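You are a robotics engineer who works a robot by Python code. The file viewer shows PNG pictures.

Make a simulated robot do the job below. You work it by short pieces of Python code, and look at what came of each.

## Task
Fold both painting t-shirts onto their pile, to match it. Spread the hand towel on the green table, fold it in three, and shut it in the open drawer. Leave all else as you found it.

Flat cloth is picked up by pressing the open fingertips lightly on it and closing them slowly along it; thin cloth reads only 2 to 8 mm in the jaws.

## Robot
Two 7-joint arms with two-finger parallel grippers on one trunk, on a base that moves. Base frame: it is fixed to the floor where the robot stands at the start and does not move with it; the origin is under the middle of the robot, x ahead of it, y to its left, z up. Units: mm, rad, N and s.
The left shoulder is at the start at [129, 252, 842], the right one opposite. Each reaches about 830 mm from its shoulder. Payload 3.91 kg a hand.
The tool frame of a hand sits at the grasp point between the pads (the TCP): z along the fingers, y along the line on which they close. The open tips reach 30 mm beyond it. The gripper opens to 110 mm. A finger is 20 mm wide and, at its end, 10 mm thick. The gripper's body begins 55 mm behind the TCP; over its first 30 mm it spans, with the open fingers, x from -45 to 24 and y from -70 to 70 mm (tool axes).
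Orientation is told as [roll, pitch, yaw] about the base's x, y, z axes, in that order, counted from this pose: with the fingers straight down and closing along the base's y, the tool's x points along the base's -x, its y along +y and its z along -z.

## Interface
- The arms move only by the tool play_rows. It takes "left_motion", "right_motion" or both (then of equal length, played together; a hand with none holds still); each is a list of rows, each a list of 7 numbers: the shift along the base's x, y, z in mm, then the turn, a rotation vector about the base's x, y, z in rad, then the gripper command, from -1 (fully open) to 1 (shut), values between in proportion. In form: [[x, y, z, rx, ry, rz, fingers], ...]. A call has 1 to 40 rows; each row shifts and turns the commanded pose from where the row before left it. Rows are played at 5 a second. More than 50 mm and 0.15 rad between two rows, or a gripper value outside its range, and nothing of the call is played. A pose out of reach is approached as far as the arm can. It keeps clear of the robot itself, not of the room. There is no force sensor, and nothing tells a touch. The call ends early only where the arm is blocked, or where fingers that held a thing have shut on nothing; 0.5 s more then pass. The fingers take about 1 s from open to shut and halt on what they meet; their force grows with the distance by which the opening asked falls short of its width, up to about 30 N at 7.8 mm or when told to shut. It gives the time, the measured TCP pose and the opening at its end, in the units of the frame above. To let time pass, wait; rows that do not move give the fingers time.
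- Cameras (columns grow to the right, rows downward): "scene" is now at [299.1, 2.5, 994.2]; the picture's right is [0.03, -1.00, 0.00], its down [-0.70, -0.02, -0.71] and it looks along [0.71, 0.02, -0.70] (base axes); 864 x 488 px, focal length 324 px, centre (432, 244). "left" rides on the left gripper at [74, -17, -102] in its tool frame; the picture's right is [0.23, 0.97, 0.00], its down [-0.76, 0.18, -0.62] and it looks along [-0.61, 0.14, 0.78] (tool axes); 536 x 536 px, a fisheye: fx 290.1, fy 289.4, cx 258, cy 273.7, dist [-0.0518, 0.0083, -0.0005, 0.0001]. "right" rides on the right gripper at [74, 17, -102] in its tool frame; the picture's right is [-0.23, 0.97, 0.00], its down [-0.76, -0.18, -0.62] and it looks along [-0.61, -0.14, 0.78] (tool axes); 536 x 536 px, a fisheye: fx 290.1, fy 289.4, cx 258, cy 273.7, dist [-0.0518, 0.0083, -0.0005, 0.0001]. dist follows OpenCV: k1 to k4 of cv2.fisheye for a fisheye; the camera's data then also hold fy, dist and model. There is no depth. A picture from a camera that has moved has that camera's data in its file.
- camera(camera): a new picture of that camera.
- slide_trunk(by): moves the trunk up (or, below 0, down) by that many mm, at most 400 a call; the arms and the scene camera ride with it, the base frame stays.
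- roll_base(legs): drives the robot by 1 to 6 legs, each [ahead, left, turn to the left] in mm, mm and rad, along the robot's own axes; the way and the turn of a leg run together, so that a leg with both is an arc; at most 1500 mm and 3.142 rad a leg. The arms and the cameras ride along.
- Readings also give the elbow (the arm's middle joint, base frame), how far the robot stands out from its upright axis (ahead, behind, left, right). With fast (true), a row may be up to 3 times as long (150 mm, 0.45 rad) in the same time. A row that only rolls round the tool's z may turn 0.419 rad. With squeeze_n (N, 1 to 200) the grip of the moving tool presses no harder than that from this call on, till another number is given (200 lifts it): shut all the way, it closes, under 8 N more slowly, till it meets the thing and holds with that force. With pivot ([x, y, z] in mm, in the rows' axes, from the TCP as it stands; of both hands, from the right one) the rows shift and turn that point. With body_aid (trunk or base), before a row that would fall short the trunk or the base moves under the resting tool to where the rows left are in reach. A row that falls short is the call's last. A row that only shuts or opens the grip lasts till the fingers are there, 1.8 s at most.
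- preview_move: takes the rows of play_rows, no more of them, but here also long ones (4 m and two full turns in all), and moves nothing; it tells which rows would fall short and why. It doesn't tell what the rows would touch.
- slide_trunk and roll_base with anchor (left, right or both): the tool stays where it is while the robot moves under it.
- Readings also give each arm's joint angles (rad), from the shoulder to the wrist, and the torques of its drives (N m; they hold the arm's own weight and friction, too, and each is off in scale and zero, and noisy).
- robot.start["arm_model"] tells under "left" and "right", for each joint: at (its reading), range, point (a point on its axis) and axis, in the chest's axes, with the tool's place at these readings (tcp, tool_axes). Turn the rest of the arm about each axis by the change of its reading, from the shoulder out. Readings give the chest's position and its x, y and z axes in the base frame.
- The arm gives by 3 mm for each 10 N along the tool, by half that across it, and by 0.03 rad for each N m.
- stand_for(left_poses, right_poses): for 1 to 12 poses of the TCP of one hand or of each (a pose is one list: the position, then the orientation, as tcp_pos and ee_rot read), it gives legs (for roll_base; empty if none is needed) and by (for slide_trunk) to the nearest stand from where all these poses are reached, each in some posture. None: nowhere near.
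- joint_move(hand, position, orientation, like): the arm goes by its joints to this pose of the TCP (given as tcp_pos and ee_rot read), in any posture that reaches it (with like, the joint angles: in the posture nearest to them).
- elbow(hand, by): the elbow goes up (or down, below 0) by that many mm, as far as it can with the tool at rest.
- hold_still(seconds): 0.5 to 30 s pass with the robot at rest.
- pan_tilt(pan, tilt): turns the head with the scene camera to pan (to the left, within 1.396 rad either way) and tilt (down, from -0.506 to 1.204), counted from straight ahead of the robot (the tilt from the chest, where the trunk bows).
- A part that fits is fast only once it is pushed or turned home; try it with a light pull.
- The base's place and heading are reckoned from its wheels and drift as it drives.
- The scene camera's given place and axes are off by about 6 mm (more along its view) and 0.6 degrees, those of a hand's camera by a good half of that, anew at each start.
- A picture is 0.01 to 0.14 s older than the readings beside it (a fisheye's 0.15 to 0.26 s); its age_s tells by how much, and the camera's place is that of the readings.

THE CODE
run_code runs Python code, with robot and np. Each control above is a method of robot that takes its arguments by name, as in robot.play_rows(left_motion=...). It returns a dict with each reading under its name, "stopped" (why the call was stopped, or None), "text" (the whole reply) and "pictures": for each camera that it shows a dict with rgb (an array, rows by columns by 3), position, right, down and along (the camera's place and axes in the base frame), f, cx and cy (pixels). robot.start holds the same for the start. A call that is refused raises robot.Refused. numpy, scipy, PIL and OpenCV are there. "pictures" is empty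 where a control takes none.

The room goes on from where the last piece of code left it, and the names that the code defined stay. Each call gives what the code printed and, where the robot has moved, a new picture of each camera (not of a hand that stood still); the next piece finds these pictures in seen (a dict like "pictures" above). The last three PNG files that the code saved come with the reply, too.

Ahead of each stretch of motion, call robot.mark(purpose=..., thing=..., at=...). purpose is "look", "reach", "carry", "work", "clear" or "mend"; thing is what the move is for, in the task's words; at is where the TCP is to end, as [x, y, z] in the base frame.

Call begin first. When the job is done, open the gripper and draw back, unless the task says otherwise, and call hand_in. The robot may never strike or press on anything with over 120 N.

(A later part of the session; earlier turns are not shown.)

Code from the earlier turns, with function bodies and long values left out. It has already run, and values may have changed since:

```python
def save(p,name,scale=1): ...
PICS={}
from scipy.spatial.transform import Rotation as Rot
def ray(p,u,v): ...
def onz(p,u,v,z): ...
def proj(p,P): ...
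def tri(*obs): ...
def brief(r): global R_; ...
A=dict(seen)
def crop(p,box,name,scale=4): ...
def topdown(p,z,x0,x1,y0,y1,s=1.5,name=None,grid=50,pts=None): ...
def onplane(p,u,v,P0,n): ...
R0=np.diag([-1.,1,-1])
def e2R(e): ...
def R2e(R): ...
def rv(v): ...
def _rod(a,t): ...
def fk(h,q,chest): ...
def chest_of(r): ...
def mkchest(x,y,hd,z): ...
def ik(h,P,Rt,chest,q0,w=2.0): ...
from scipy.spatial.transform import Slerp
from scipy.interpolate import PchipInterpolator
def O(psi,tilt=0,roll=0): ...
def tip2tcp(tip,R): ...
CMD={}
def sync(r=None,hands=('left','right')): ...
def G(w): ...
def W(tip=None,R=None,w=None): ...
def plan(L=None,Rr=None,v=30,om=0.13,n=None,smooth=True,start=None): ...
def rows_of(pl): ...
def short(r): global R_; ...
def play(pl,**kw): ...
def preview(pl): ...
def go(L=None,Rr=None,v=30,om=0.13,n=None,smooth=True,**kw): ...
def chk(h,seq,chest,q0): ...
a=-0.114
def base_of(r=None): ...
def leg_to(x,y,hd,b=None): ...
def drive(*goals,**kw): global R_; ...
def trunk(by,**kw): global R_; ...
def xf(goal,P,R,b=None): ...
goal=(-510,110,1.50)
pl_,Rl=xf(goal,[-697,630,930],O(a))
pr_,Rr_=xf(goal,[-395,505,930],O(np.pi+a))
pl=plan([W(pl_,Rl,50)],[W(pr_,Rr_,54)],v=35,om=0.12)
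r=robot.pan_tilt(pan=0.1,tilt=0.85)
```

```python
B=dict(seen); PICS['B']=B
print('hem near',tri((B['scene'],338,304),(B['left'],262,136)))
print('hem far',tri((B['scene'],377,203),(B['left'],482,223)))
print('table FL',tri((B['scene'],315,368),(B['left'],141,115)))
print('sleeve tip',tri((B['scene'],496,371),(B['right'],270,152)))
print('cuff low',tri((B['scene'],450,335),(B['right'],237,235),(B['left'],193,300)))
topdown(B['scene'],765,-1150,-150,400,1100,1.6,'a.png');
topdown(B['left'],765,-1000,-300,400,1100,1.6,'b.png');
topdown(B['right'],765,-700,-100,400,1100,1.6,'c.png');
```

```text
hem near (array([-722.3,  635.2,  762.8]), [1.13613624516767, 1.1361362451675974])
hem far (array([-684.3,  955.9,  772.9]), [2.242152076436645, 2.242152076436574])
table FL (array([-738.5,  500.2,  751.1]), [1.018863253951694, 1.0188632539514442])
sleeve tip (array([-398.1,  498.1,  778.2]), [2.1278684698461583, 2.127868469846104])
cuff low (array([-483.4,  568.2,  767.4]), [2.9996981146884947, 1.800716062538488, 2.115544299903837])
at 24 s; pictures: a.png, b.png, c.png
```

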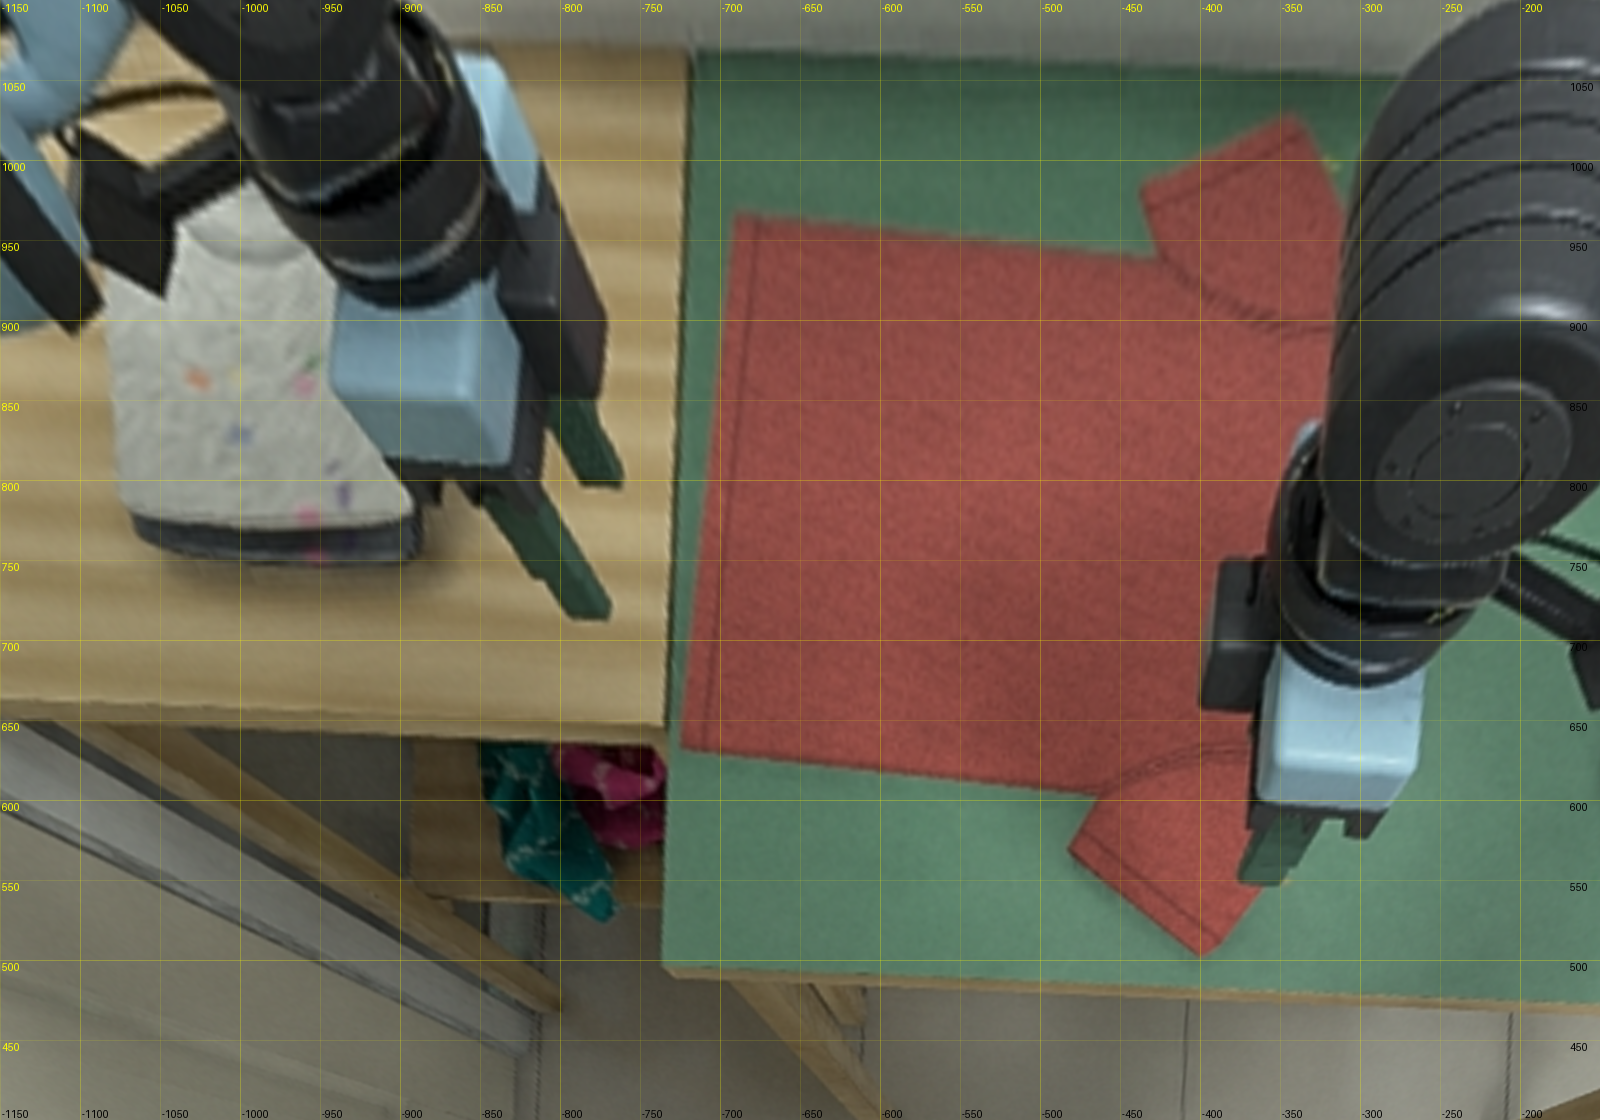

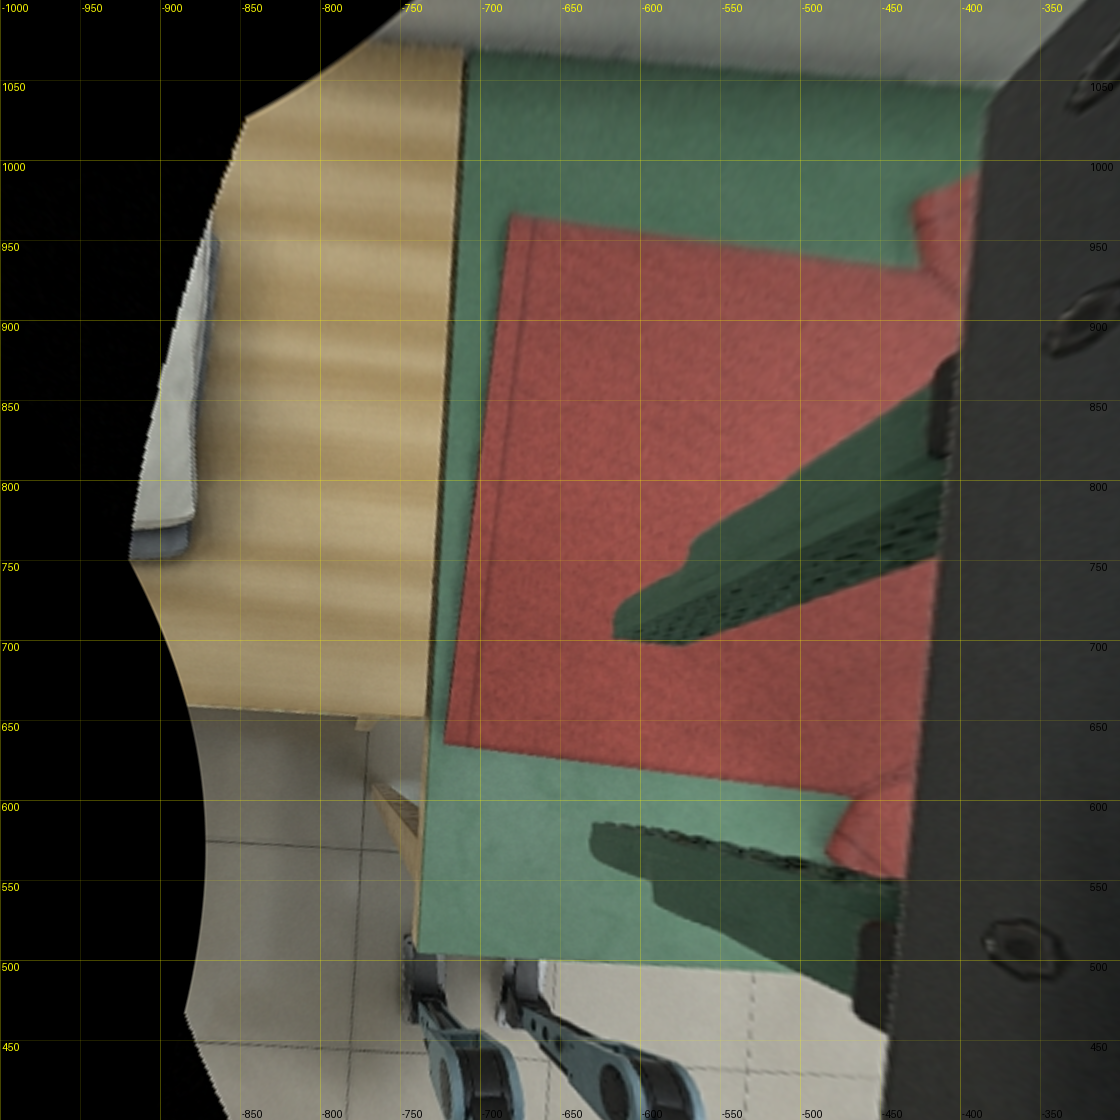

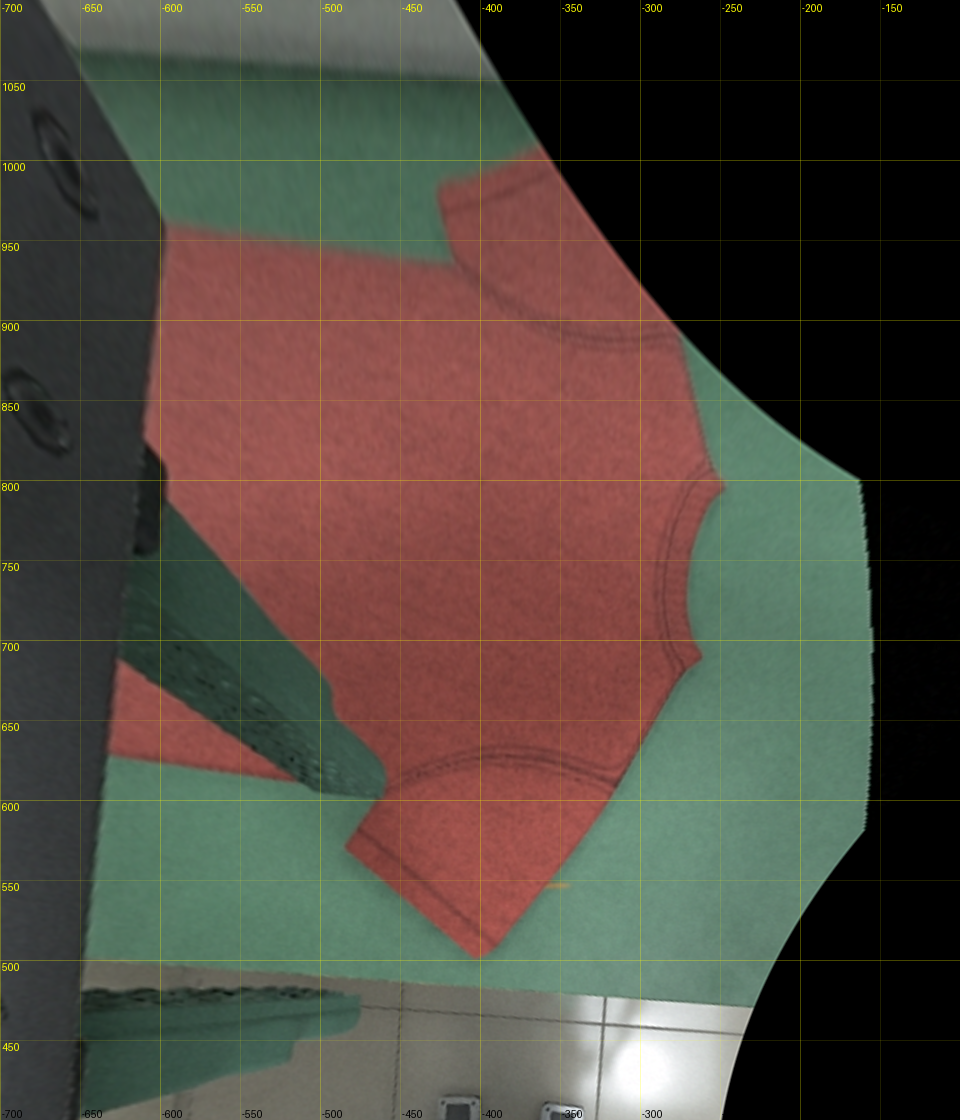

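```python
def frame(o,a):
    o=np.array(o,float); U=np.array([np.cos(a),np.sin(a)]); V=np.array([-np.sin(a),np.cos(a)])
    return lambda u,v,z: np.r_[o+u*U+v*V,z]
a=-0.122; F=frame((-703,799.5),a)
robot.mark(purpose="reach",thing="red painting t-shirt",at=F(22,-143,795).tolist())
r=go([W(F(22,-143,779),O(a))],[W(F(337,-228,779),O(np.pi+a))],v=28)
print(r['left_joint torques'],r['right_joint torques'])
C={k:robot.camera(camera=k)['pictures'][k] for k in ('left','right')}
topdown(C['left'],765,-780,-600,560,740,5,'a.png',grid=10);
topdown(C['right'],765,-500,-320,440,620,5,'b.png',grid=10);
```

```text
t=25.5
  left tip [-699.7  655.7  778.7] open 49.8 err [-1.1  0.9 -0.3] rot 0.005 elbow [-908.  463. 1120.] q [1.62, 0.62, -1.77, 1.42, 1.39, -1.18, -0.76]
  right tip [-397.2  532.   778.8] open 53.8 err [-1.  -0.2 -0.2] rot 0.005 elbow [-136.  450. 1138.] q [1.73, 0.38, -1.99, 1.72, 1.32, -1.13, -0.08] 
  base [-509.5, 116.3, 1.504] chest [-506.6, 141.6, 1211.2] left joints allow a turn about the tool's z of: [2.269, -3.84] right joints allow a turn about the tool's z of: [4.189, -2.967]
[17.71, 1.28, 6.54, 3.15, -0.06, -0.14, -0.11] [16.63, 1.17, 8.27, 2.12, -0.32, 0.18, -0.13]
at 26 s; pictures: scene, right, left, a.png, b.png
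```

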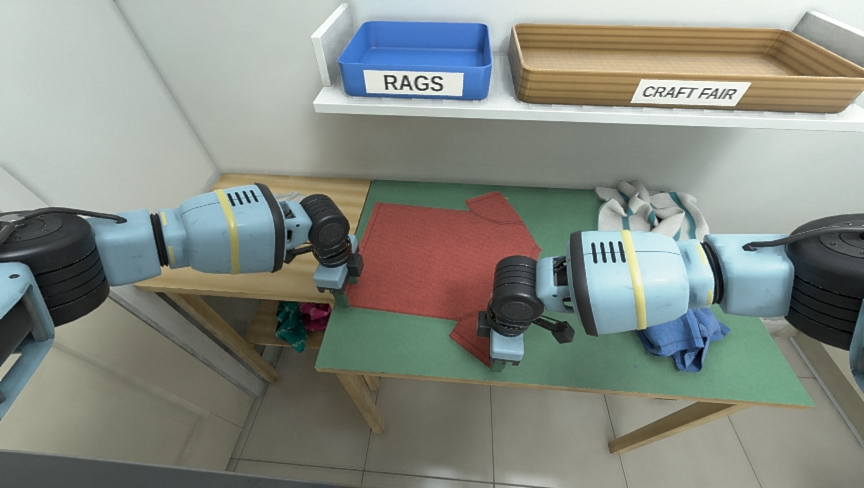

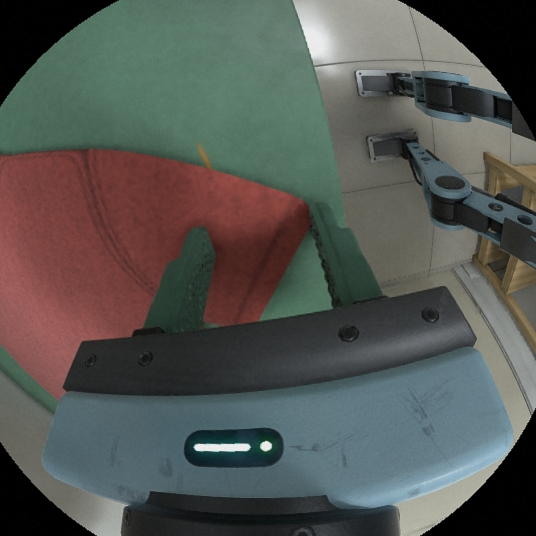

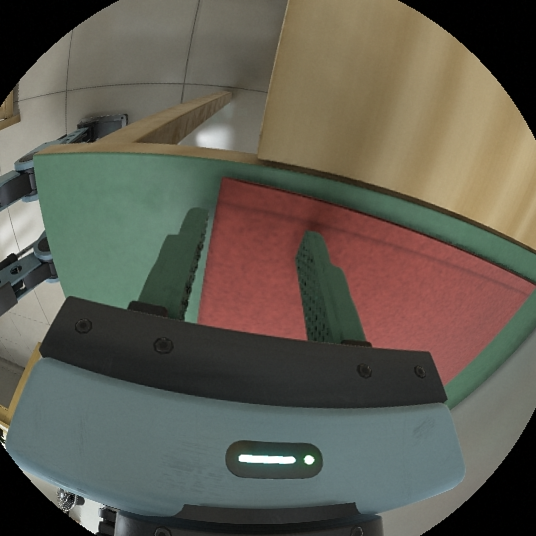

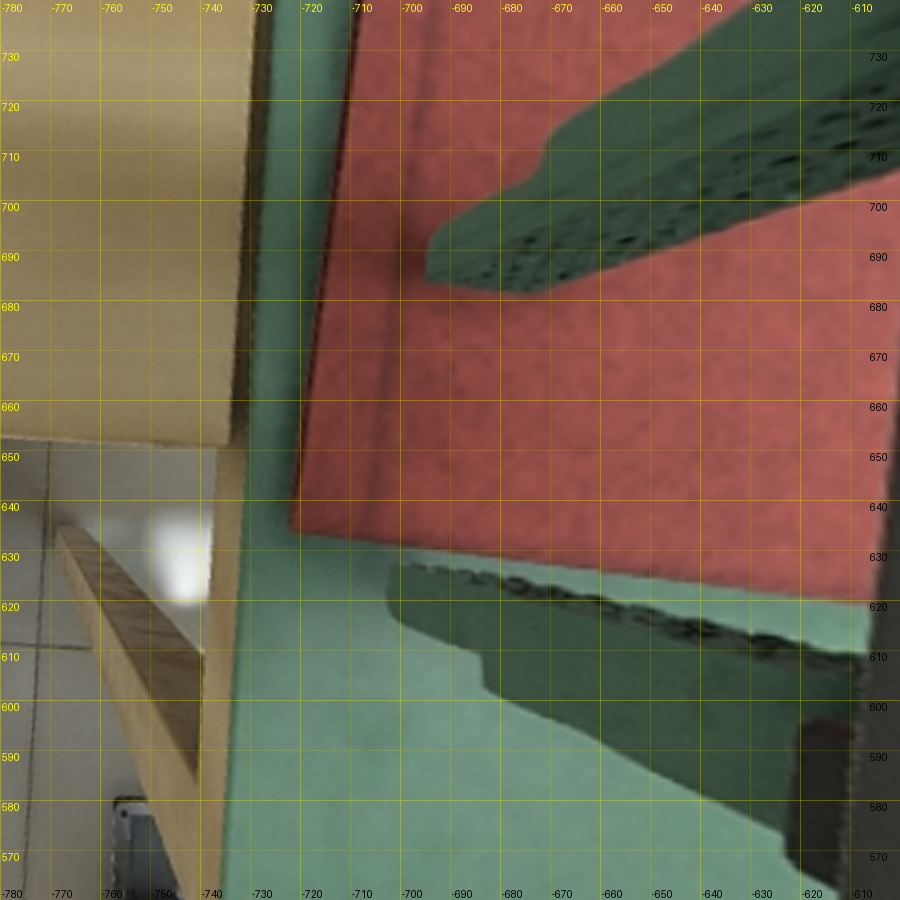

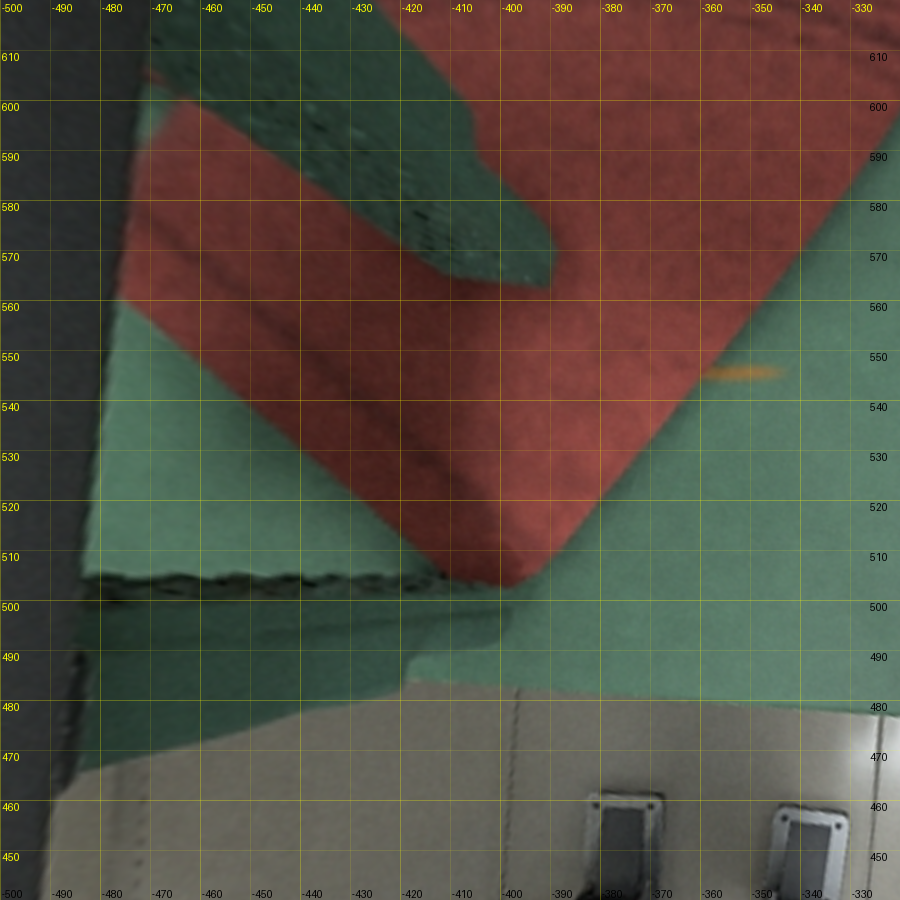

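```python
def zscan(p1,p2,box,zs):
    out=[]
    for z in zs:
        a_=topdown(p1,z,*box,s=2,grid=0).astype(float); b_=topdown(p2,z,*box,s=2,grid=0).astype(float)
        a_=a_[...,0]/(a_.sum(-1)+1); b_=b_[...,0]/(b_.sum(-1)+1)
        out.append(np.corrcoef(a_.ravel(),b_.ravel())[0,1])
    return zs[int(np.argmax(out))],max(out)
zs=np.arange(750,780,1.)
print(zscan(B['left'],C['left'],(-715,-640,880,990),zs),zscan(B['left'],C['left'],(-730,-690,720,800),zs))
print(zscan(B['right'],C['right'],(-370,-300,520,620),zs),zscan(B['right'],C['right'],(-330,-290,560,660),zs))
r=go([W(F(22,-141,763))],[W(F(337,-226,763))],v=8)
print(r['left_joint torques'],r['right_joint torques'])
```

```text
(np.float64(771.0), np.float64(0.8177319453310417)) (np.float64(772.0), np.float64(0.986041639164932))
(np.float64(758.0), np.float64(0.9966556048955993)) (np.float64(757.0), np.float64(0.9971092566818397))
t=26.6
  left tip [-699.1  657.5  764.1] open 49.8 err [-0.8  0.5  1.1] rot 0.004 elbow [-901.  465. 1115.] q [1.61, 0.59, -1.8, 1.38, 1.39, -1.15, -0.78]
  right tip [-397.2  534.9  765.7] open 53.8 err [-1.3  0.7  2.7] rot 0.004 elbow [-139.  449. 1130.] q [1.7, 0.37, -2.0, 1.68, 1.3, -1.11, -0.09] 
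  base [-509.5, 116.3, 1.504] chest [-506.7, 140.8, 1211.9] left joints allow a turn about the tool's z of: [2.094, -3.84] right joints allow a turn about the tool's z of: [4.189, -2.967]
[16.63, 0.85, 5.45, 2.1, 0.07, -0.04, -0.28] [14.62, 0.74, 6.7, 1.93, -0.11, 0.25, -0.17]
at 27 s; pictures: scene, right, left
```

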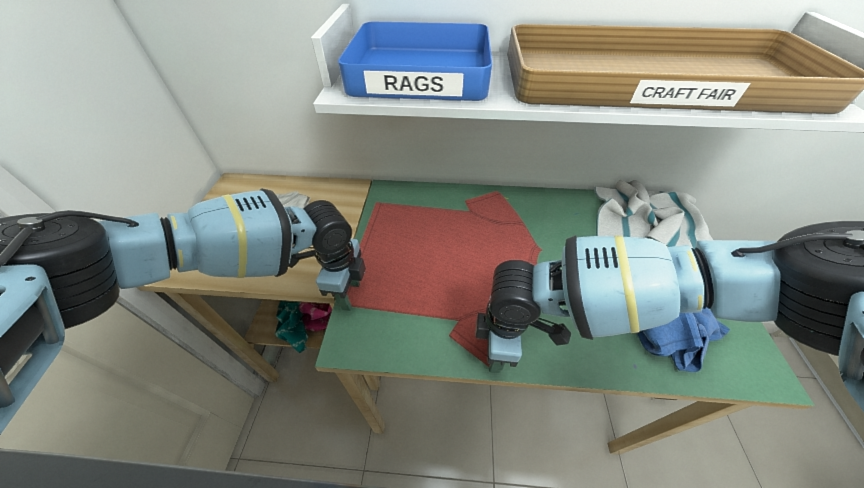

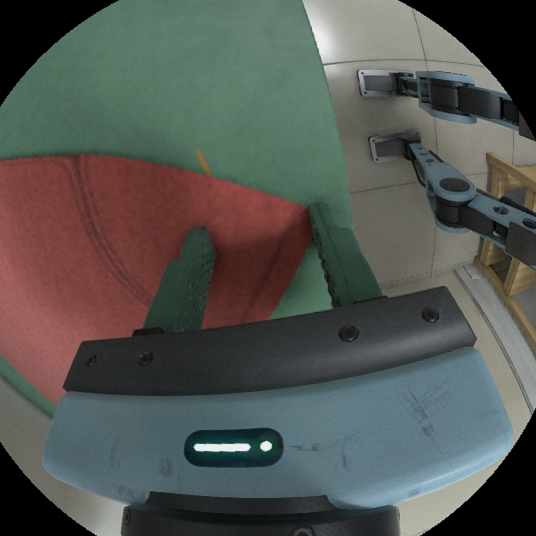

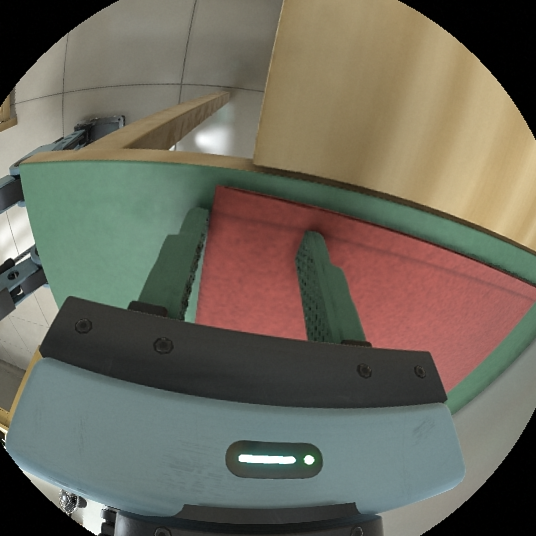

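```python
r=go([W(F(22,-141,762),w=43),W(w=15),W(w=0),W()],[W(F(337,-226,763.5),w=46),W(w=15),W(w=0),W()],n=[1,4,1,1],smooth=False)
```

```text
t=33.9
  left tip [-698.9  658.5  764.1] open 4.6 err [-0.5  1.4  2.1] rot 0.009 elbow [-901.  465. 1115.] q [1.61, 0.59, -1.8, 1.38, 1.38, -1.15, -0.78]
  right tip [-397.5  535.3  765.6] open 3.3 err [-1.4  1.1  2.1] rot 0.005 elbow [-138.  448. 1129.] q [1.7, 0.38, -1.99, 1.68, 1.31, -1.11, -0.1] 
  base [-509.5, 116.4, 1.504] chest [-506.8, 141.1, 1211.7] left joints allow a turn about the tool's z of: [2.094, -3.84] right joints allow a turn about the tool's z of: [4.189, -2.967]
at 34 s; pictures: scene, right, left
```

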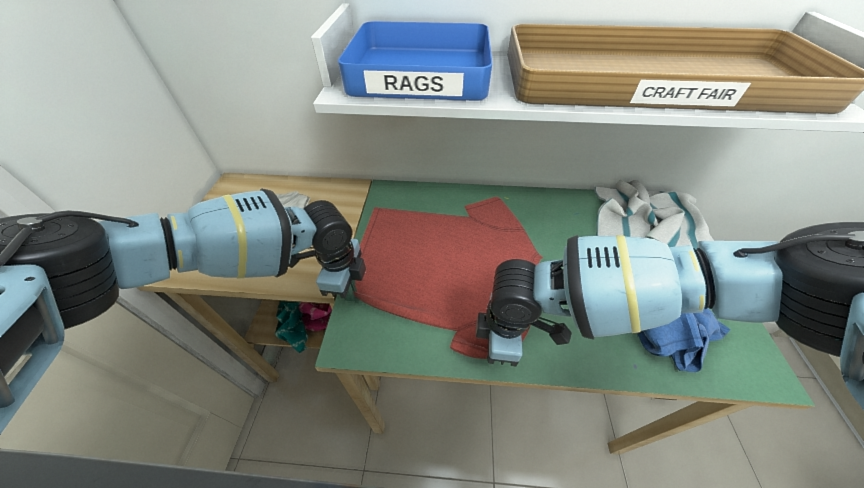

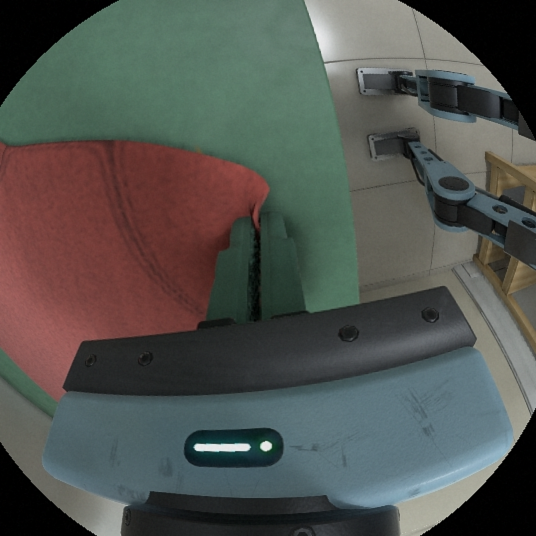

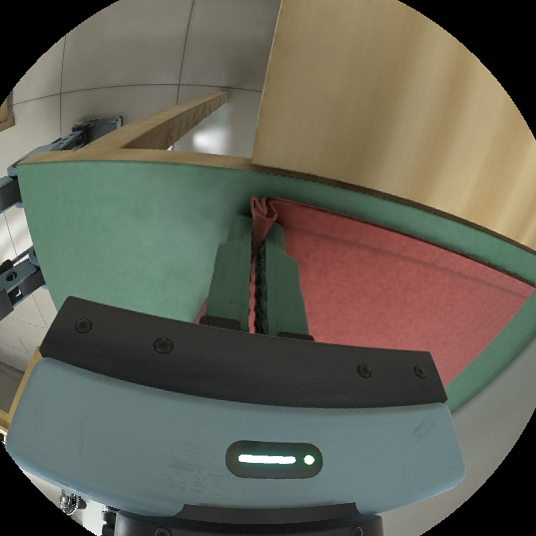

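```python
robot.mark(purpose="work",thing="red painting t-shirt",at=F(52,-271,805).tolist())
r=go([W(F(25,-151,773)),W(F(52,-271,775))],[W(F(340,-236,774)),W(F(367,-356,778))],v=[10,20])
D={k:robot.camera(camera=k)['pictures'][k] for k in ('scene','left','right')}
topdown(D['scene'],765,-850,-100,350,1000,2,'a.png');
```

```text
t=36.2
  left tip [-685.3  524.8  775. ] open 4.6 err [-0.9  0.5 -0. ] rot 0.005 elbow [-952.  435. 1121.] q [1.61, 0.77, -1.88, 1.94, 1.16, -1.19, -0.34]
  right tip [-382.7  402.1  778. ] open 3.3 err [-0.6  0.7 -0. ] rot 0.003 elbow [-102.  431. 1124.] q [1.68, 0.49, -2.08, 2.16, 1.04, -1.2, 0.31] 
  base [-509.5, 116.3, 1.504] chest [-506.4, 141.6, 1210.9] left joints allow a turn about the tool's z of: [2.793, -3.491] right joints allow a turn about the tool's z of: [3.491, -3.665]
at 36 s; pictures: scene, right, left, a.png
```

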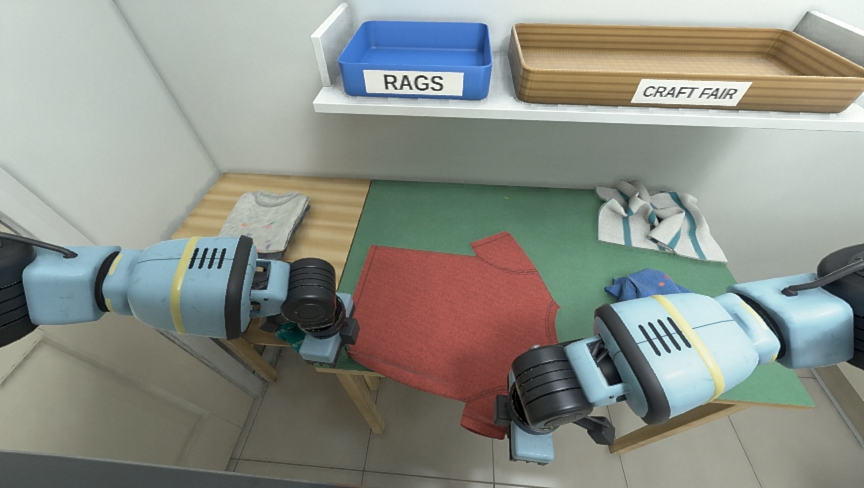

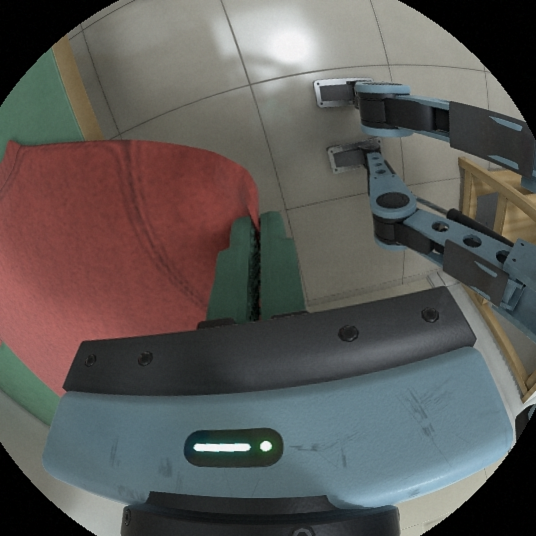

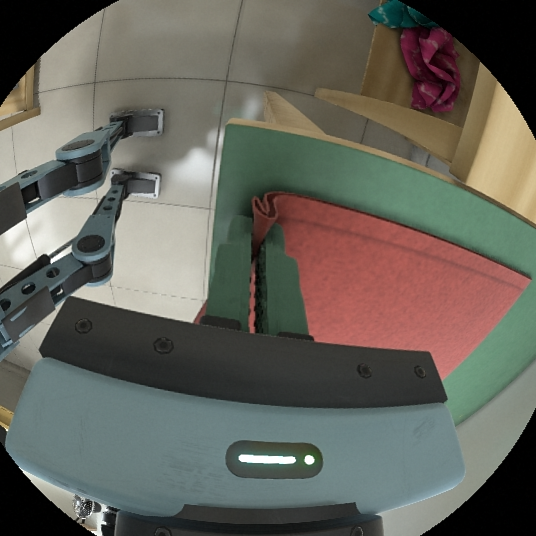

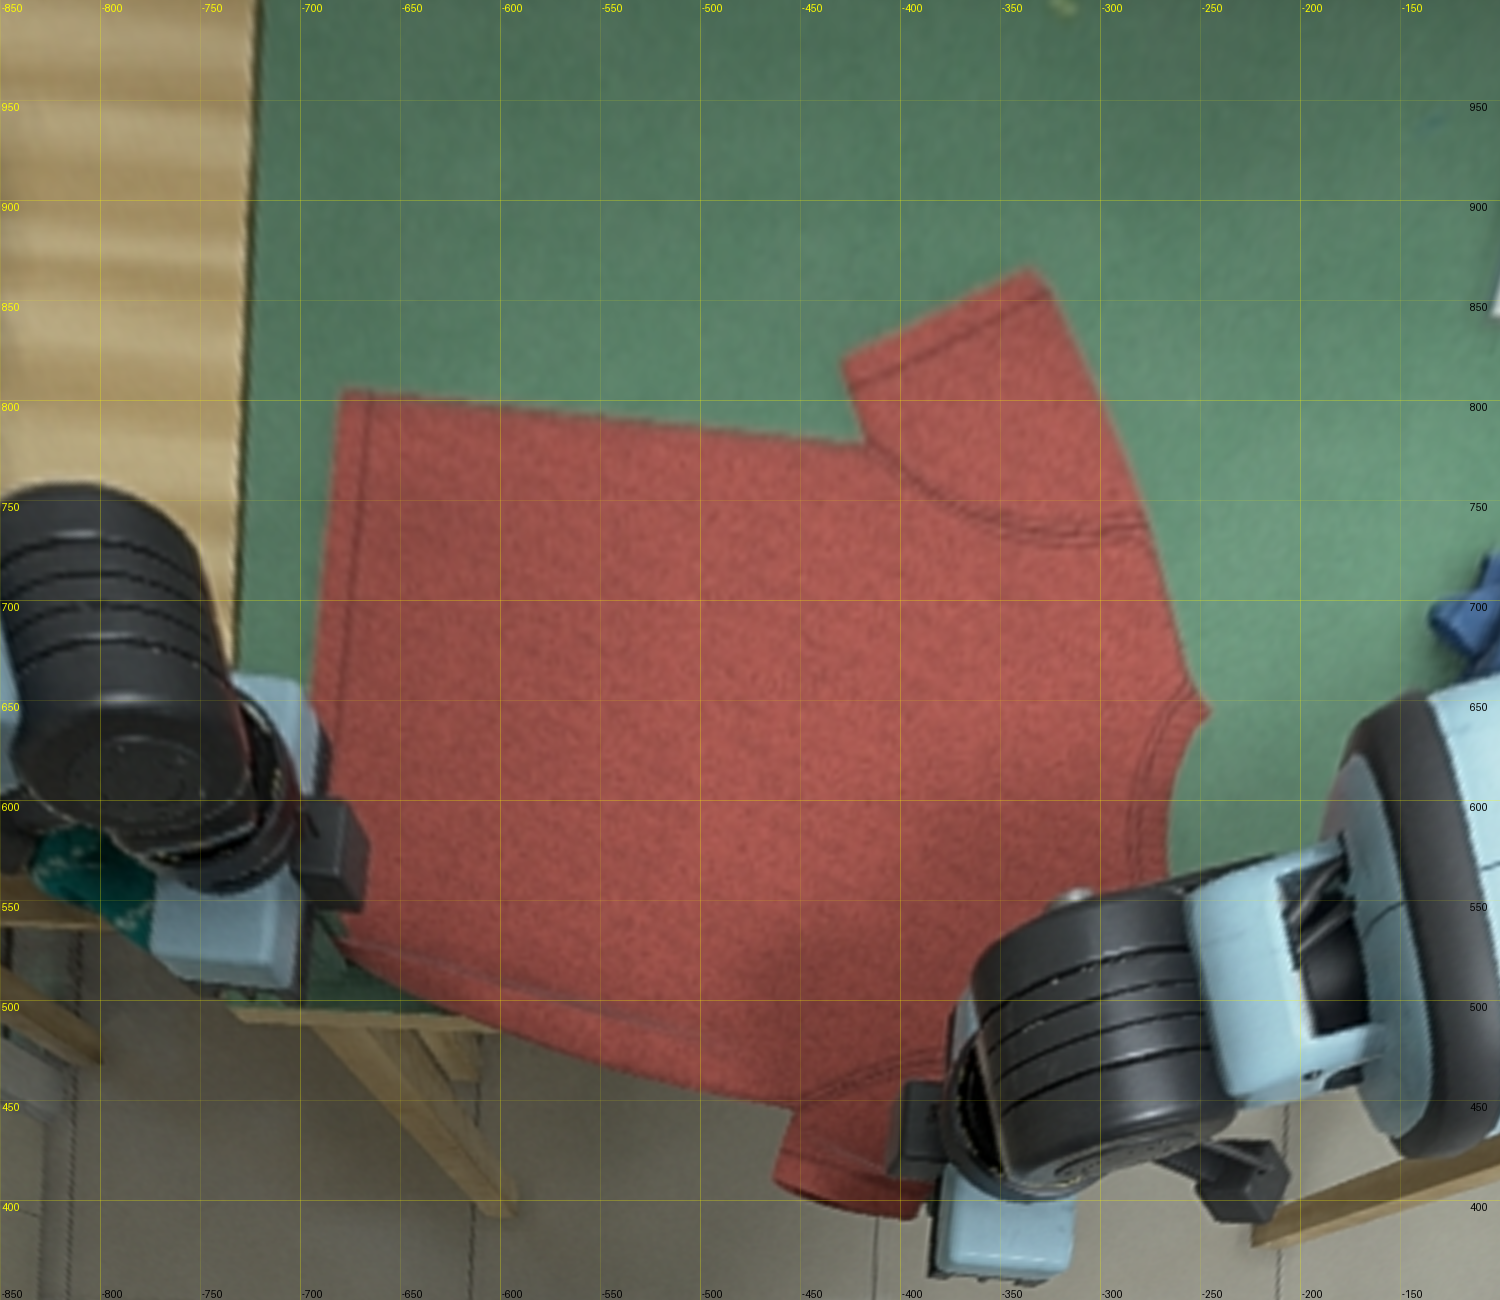

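```python
PICS['D']=D
crop(D['scene'],(200,170,330,270),'a.png',10)
topdown(D['scene'],797,-1100,-820,700,1020,4,'b.png',grid=20);
topdown(A['scene'],797,-1100,-820,700,1020,4,'c.png',grid=20);
```

```text
at 36 s; pictures: a.png, b.png, c.png
```

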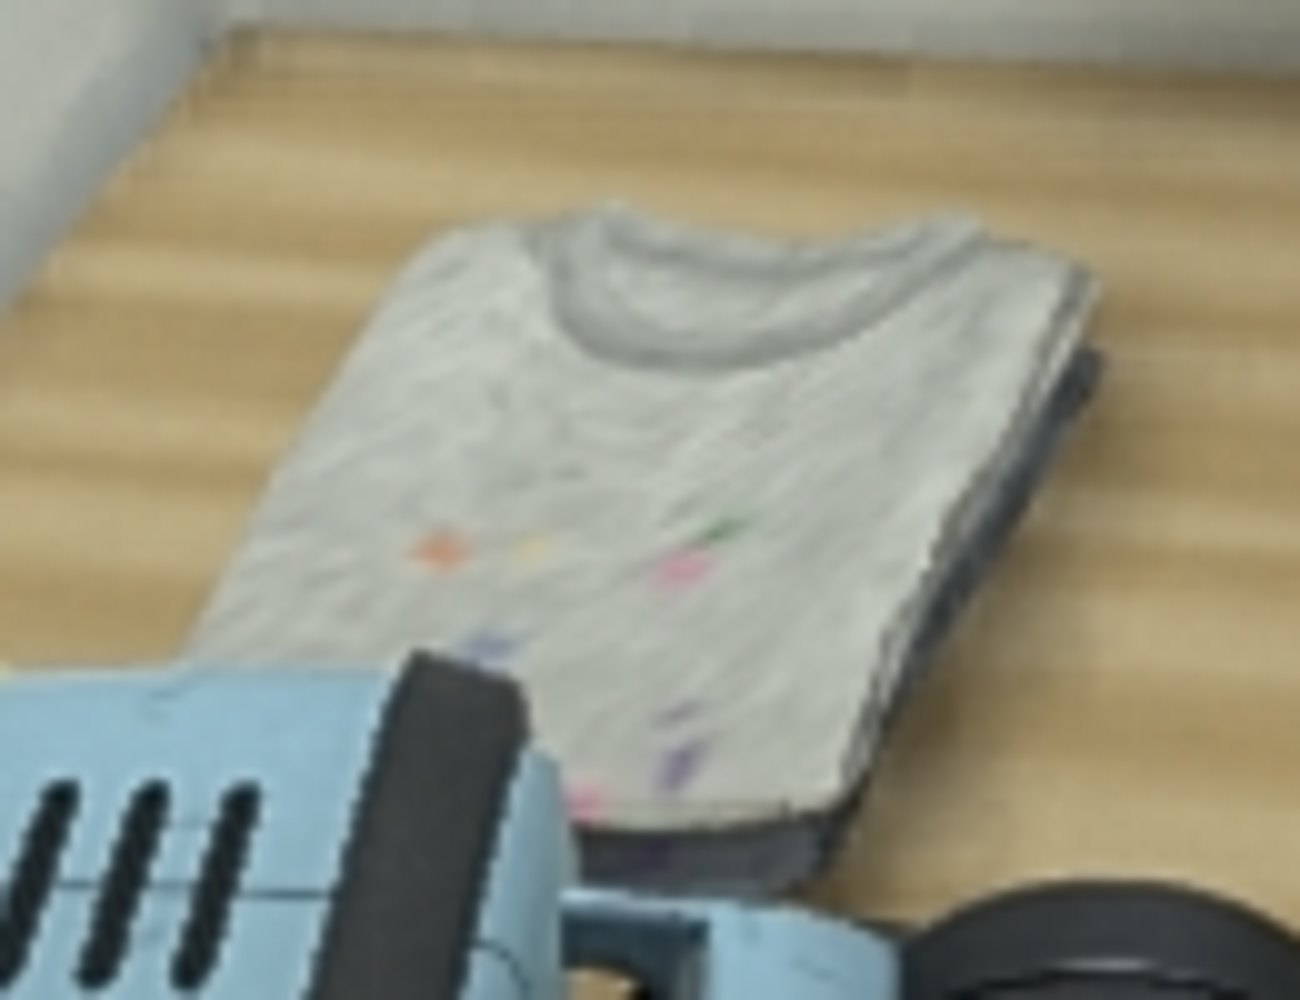

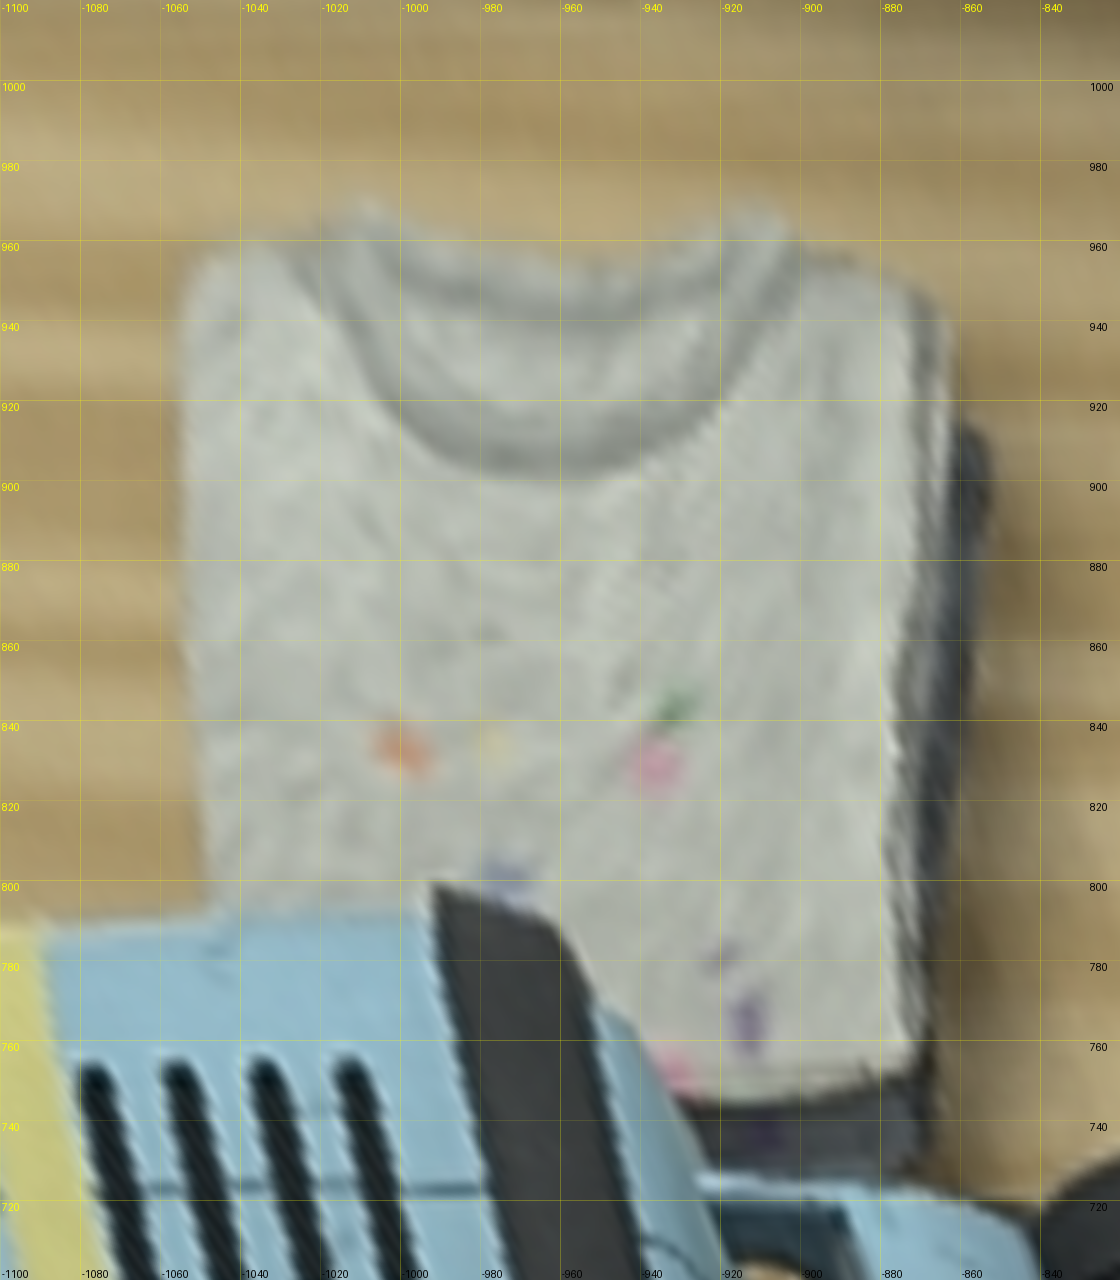

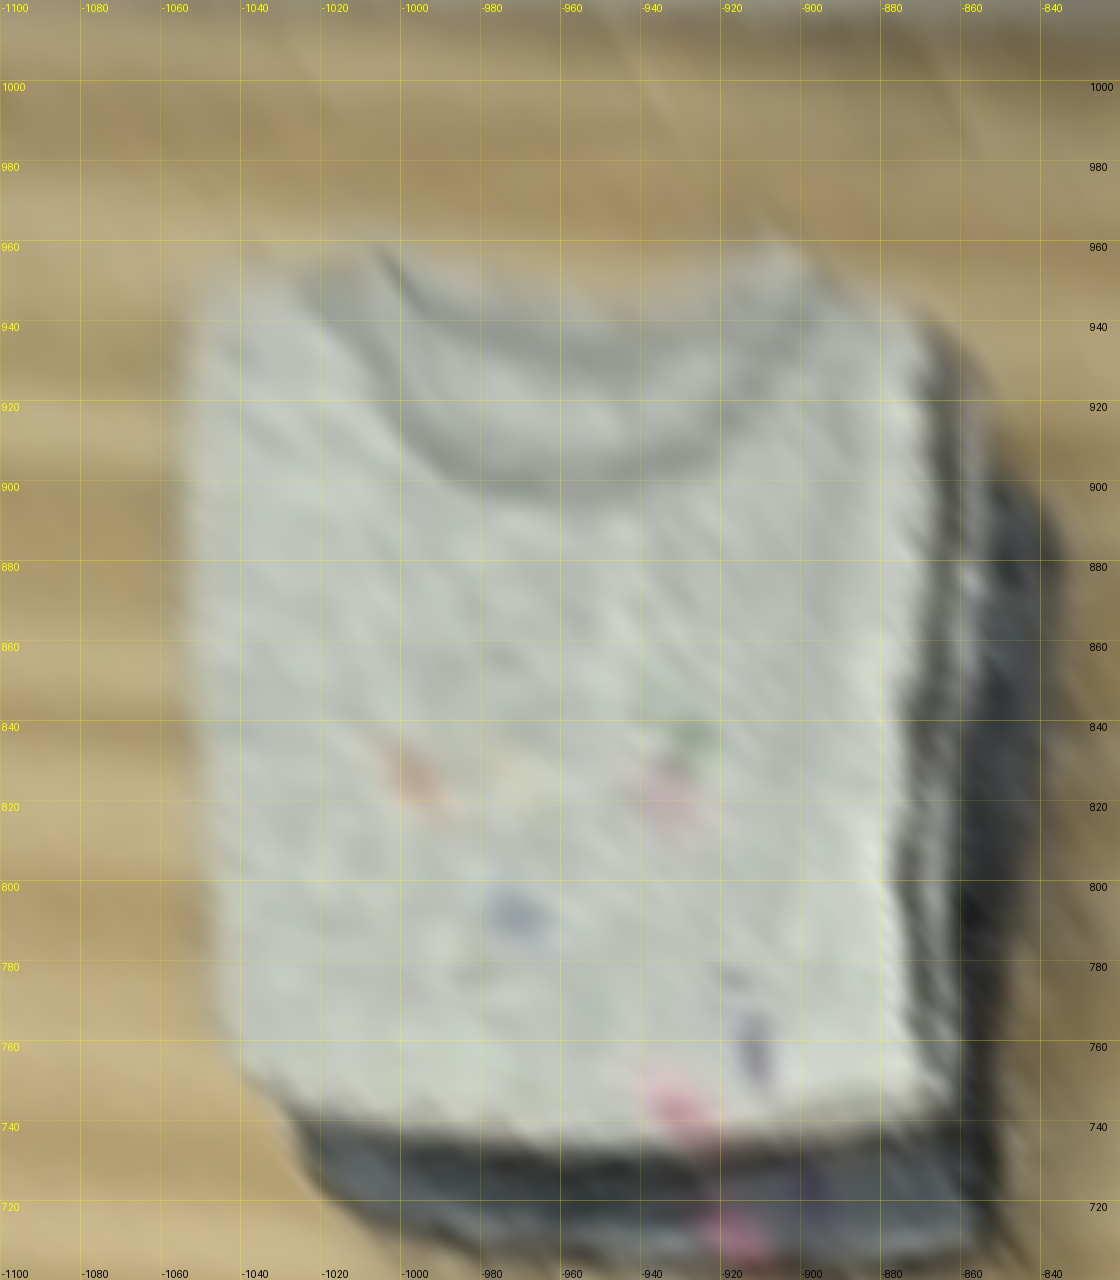

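```python
a=-0.120; F=frame((-692,638.5),a)
def Ro(R,ang,a_): return rv(np.array([np.cos(a_),np.sin(a_),0])*ang)@R   # turn about the fold axis
RL0=O(a);RR0=O(np.pi+a)
# negative turn about +u leans the body toward +v
L=[W(F(20,-106,788),Ro(RL0,-0.12,a)),W(F(20,-94,800),Ro(RL0,-0.27,a)),W(F(20,-80,804),Ro(RL0,-0.40,a)),W(F(20,-68,798),Ro(RL0,-0.52,a)),W(F(20,-62,786),Ro(RL0,-0.60,a))]
Rr=[W(F(335,-178,826),Ro(RR0,-0.05,a)),W(F(335,-130,862),Ro(RR0,-0.1,a)),W(F(335,-72,866),Ro(RR0,-0.15,a)),W(F(335,-16,832),Ro(RR0,-0.2,a)),W(F(335,16,784),Ro(RR0,-0.25,a))]
pl=plan(L,Rr,v=20,om=0.08)
print(Ro(RL0,-0.6,a)[:,2]); r=preview(pl)
if 'every row is in reach' in r['text']:
    robot.mark(purpose="work",thing="red painting t-shirt",at=F(335,16,812).tolist())
    play(pl)
```

```text
[-0.1 -0.6 -0.8]
preview(16 rows): every row is in reach
t=40.4
  left tip [-680.8  575.   786.6] open 4.6 err [-1.3  0.5  0.5] rot 0.004 elbow [-843.  482. 1098.] q [1.57, 0.41, -1.77, 1.08, 1.81, -1.64, -0.96]
  right tip [-358.5  615.1  784.1] open 3.3 err [-1.1  0.9  0. ] rot 0.004 elbow [-168.  457. 1123.] q [1.67, 0.28, -1.87, 1.13, 1.73, -1.31, -0.7] 
  base [-509.5, 116.4, 1.504] chest [-506.6, 141.6, 1211.1] left joints allow a turn about the tool's z of: [1.92, -4.014] right joints allow a turn about the tool's z of: [3.84, -2.269]
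at 40 s; pictures: scene, right, left
```

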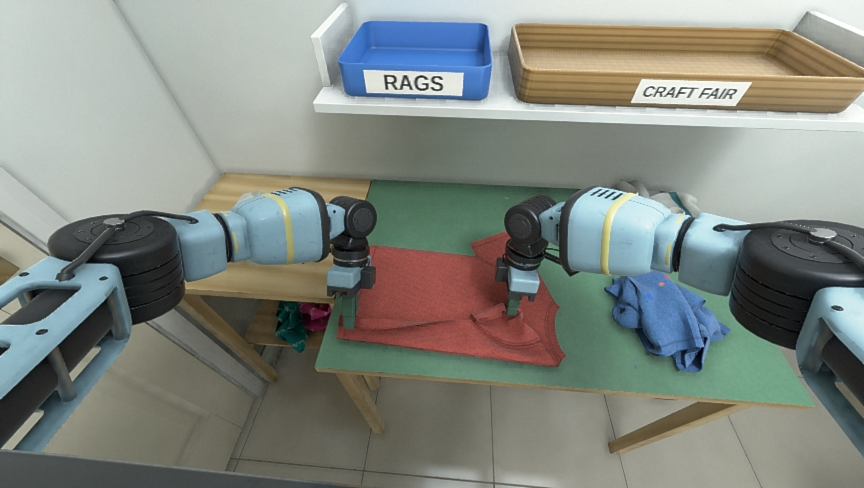

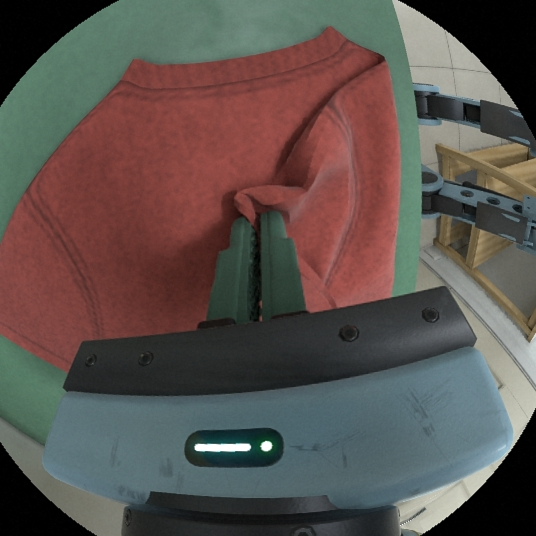

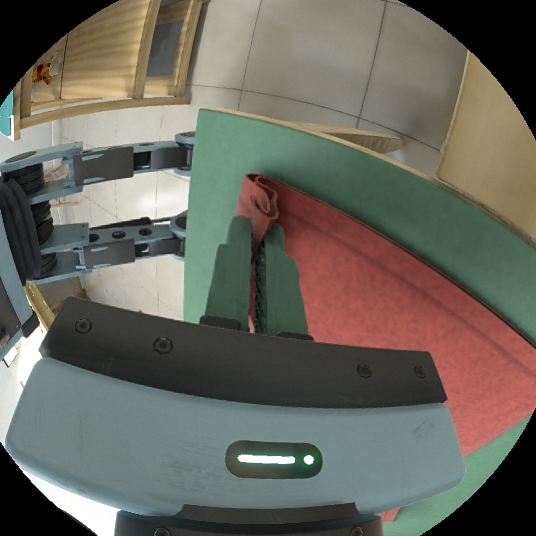

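```python
def outline(F,us,vs): return [F(u,v,0) for u in us for v in vs]
topdown(seen['scene'],768,-760,-180,450,900,3,'a.png',pts=outline(F,[0,100,200,300,430],[-89,0,89]));
crop(seen['left'],(190,140,340,290),'b.png',6)
```

```text
at 40 s; pictures: a.png, b.png
```

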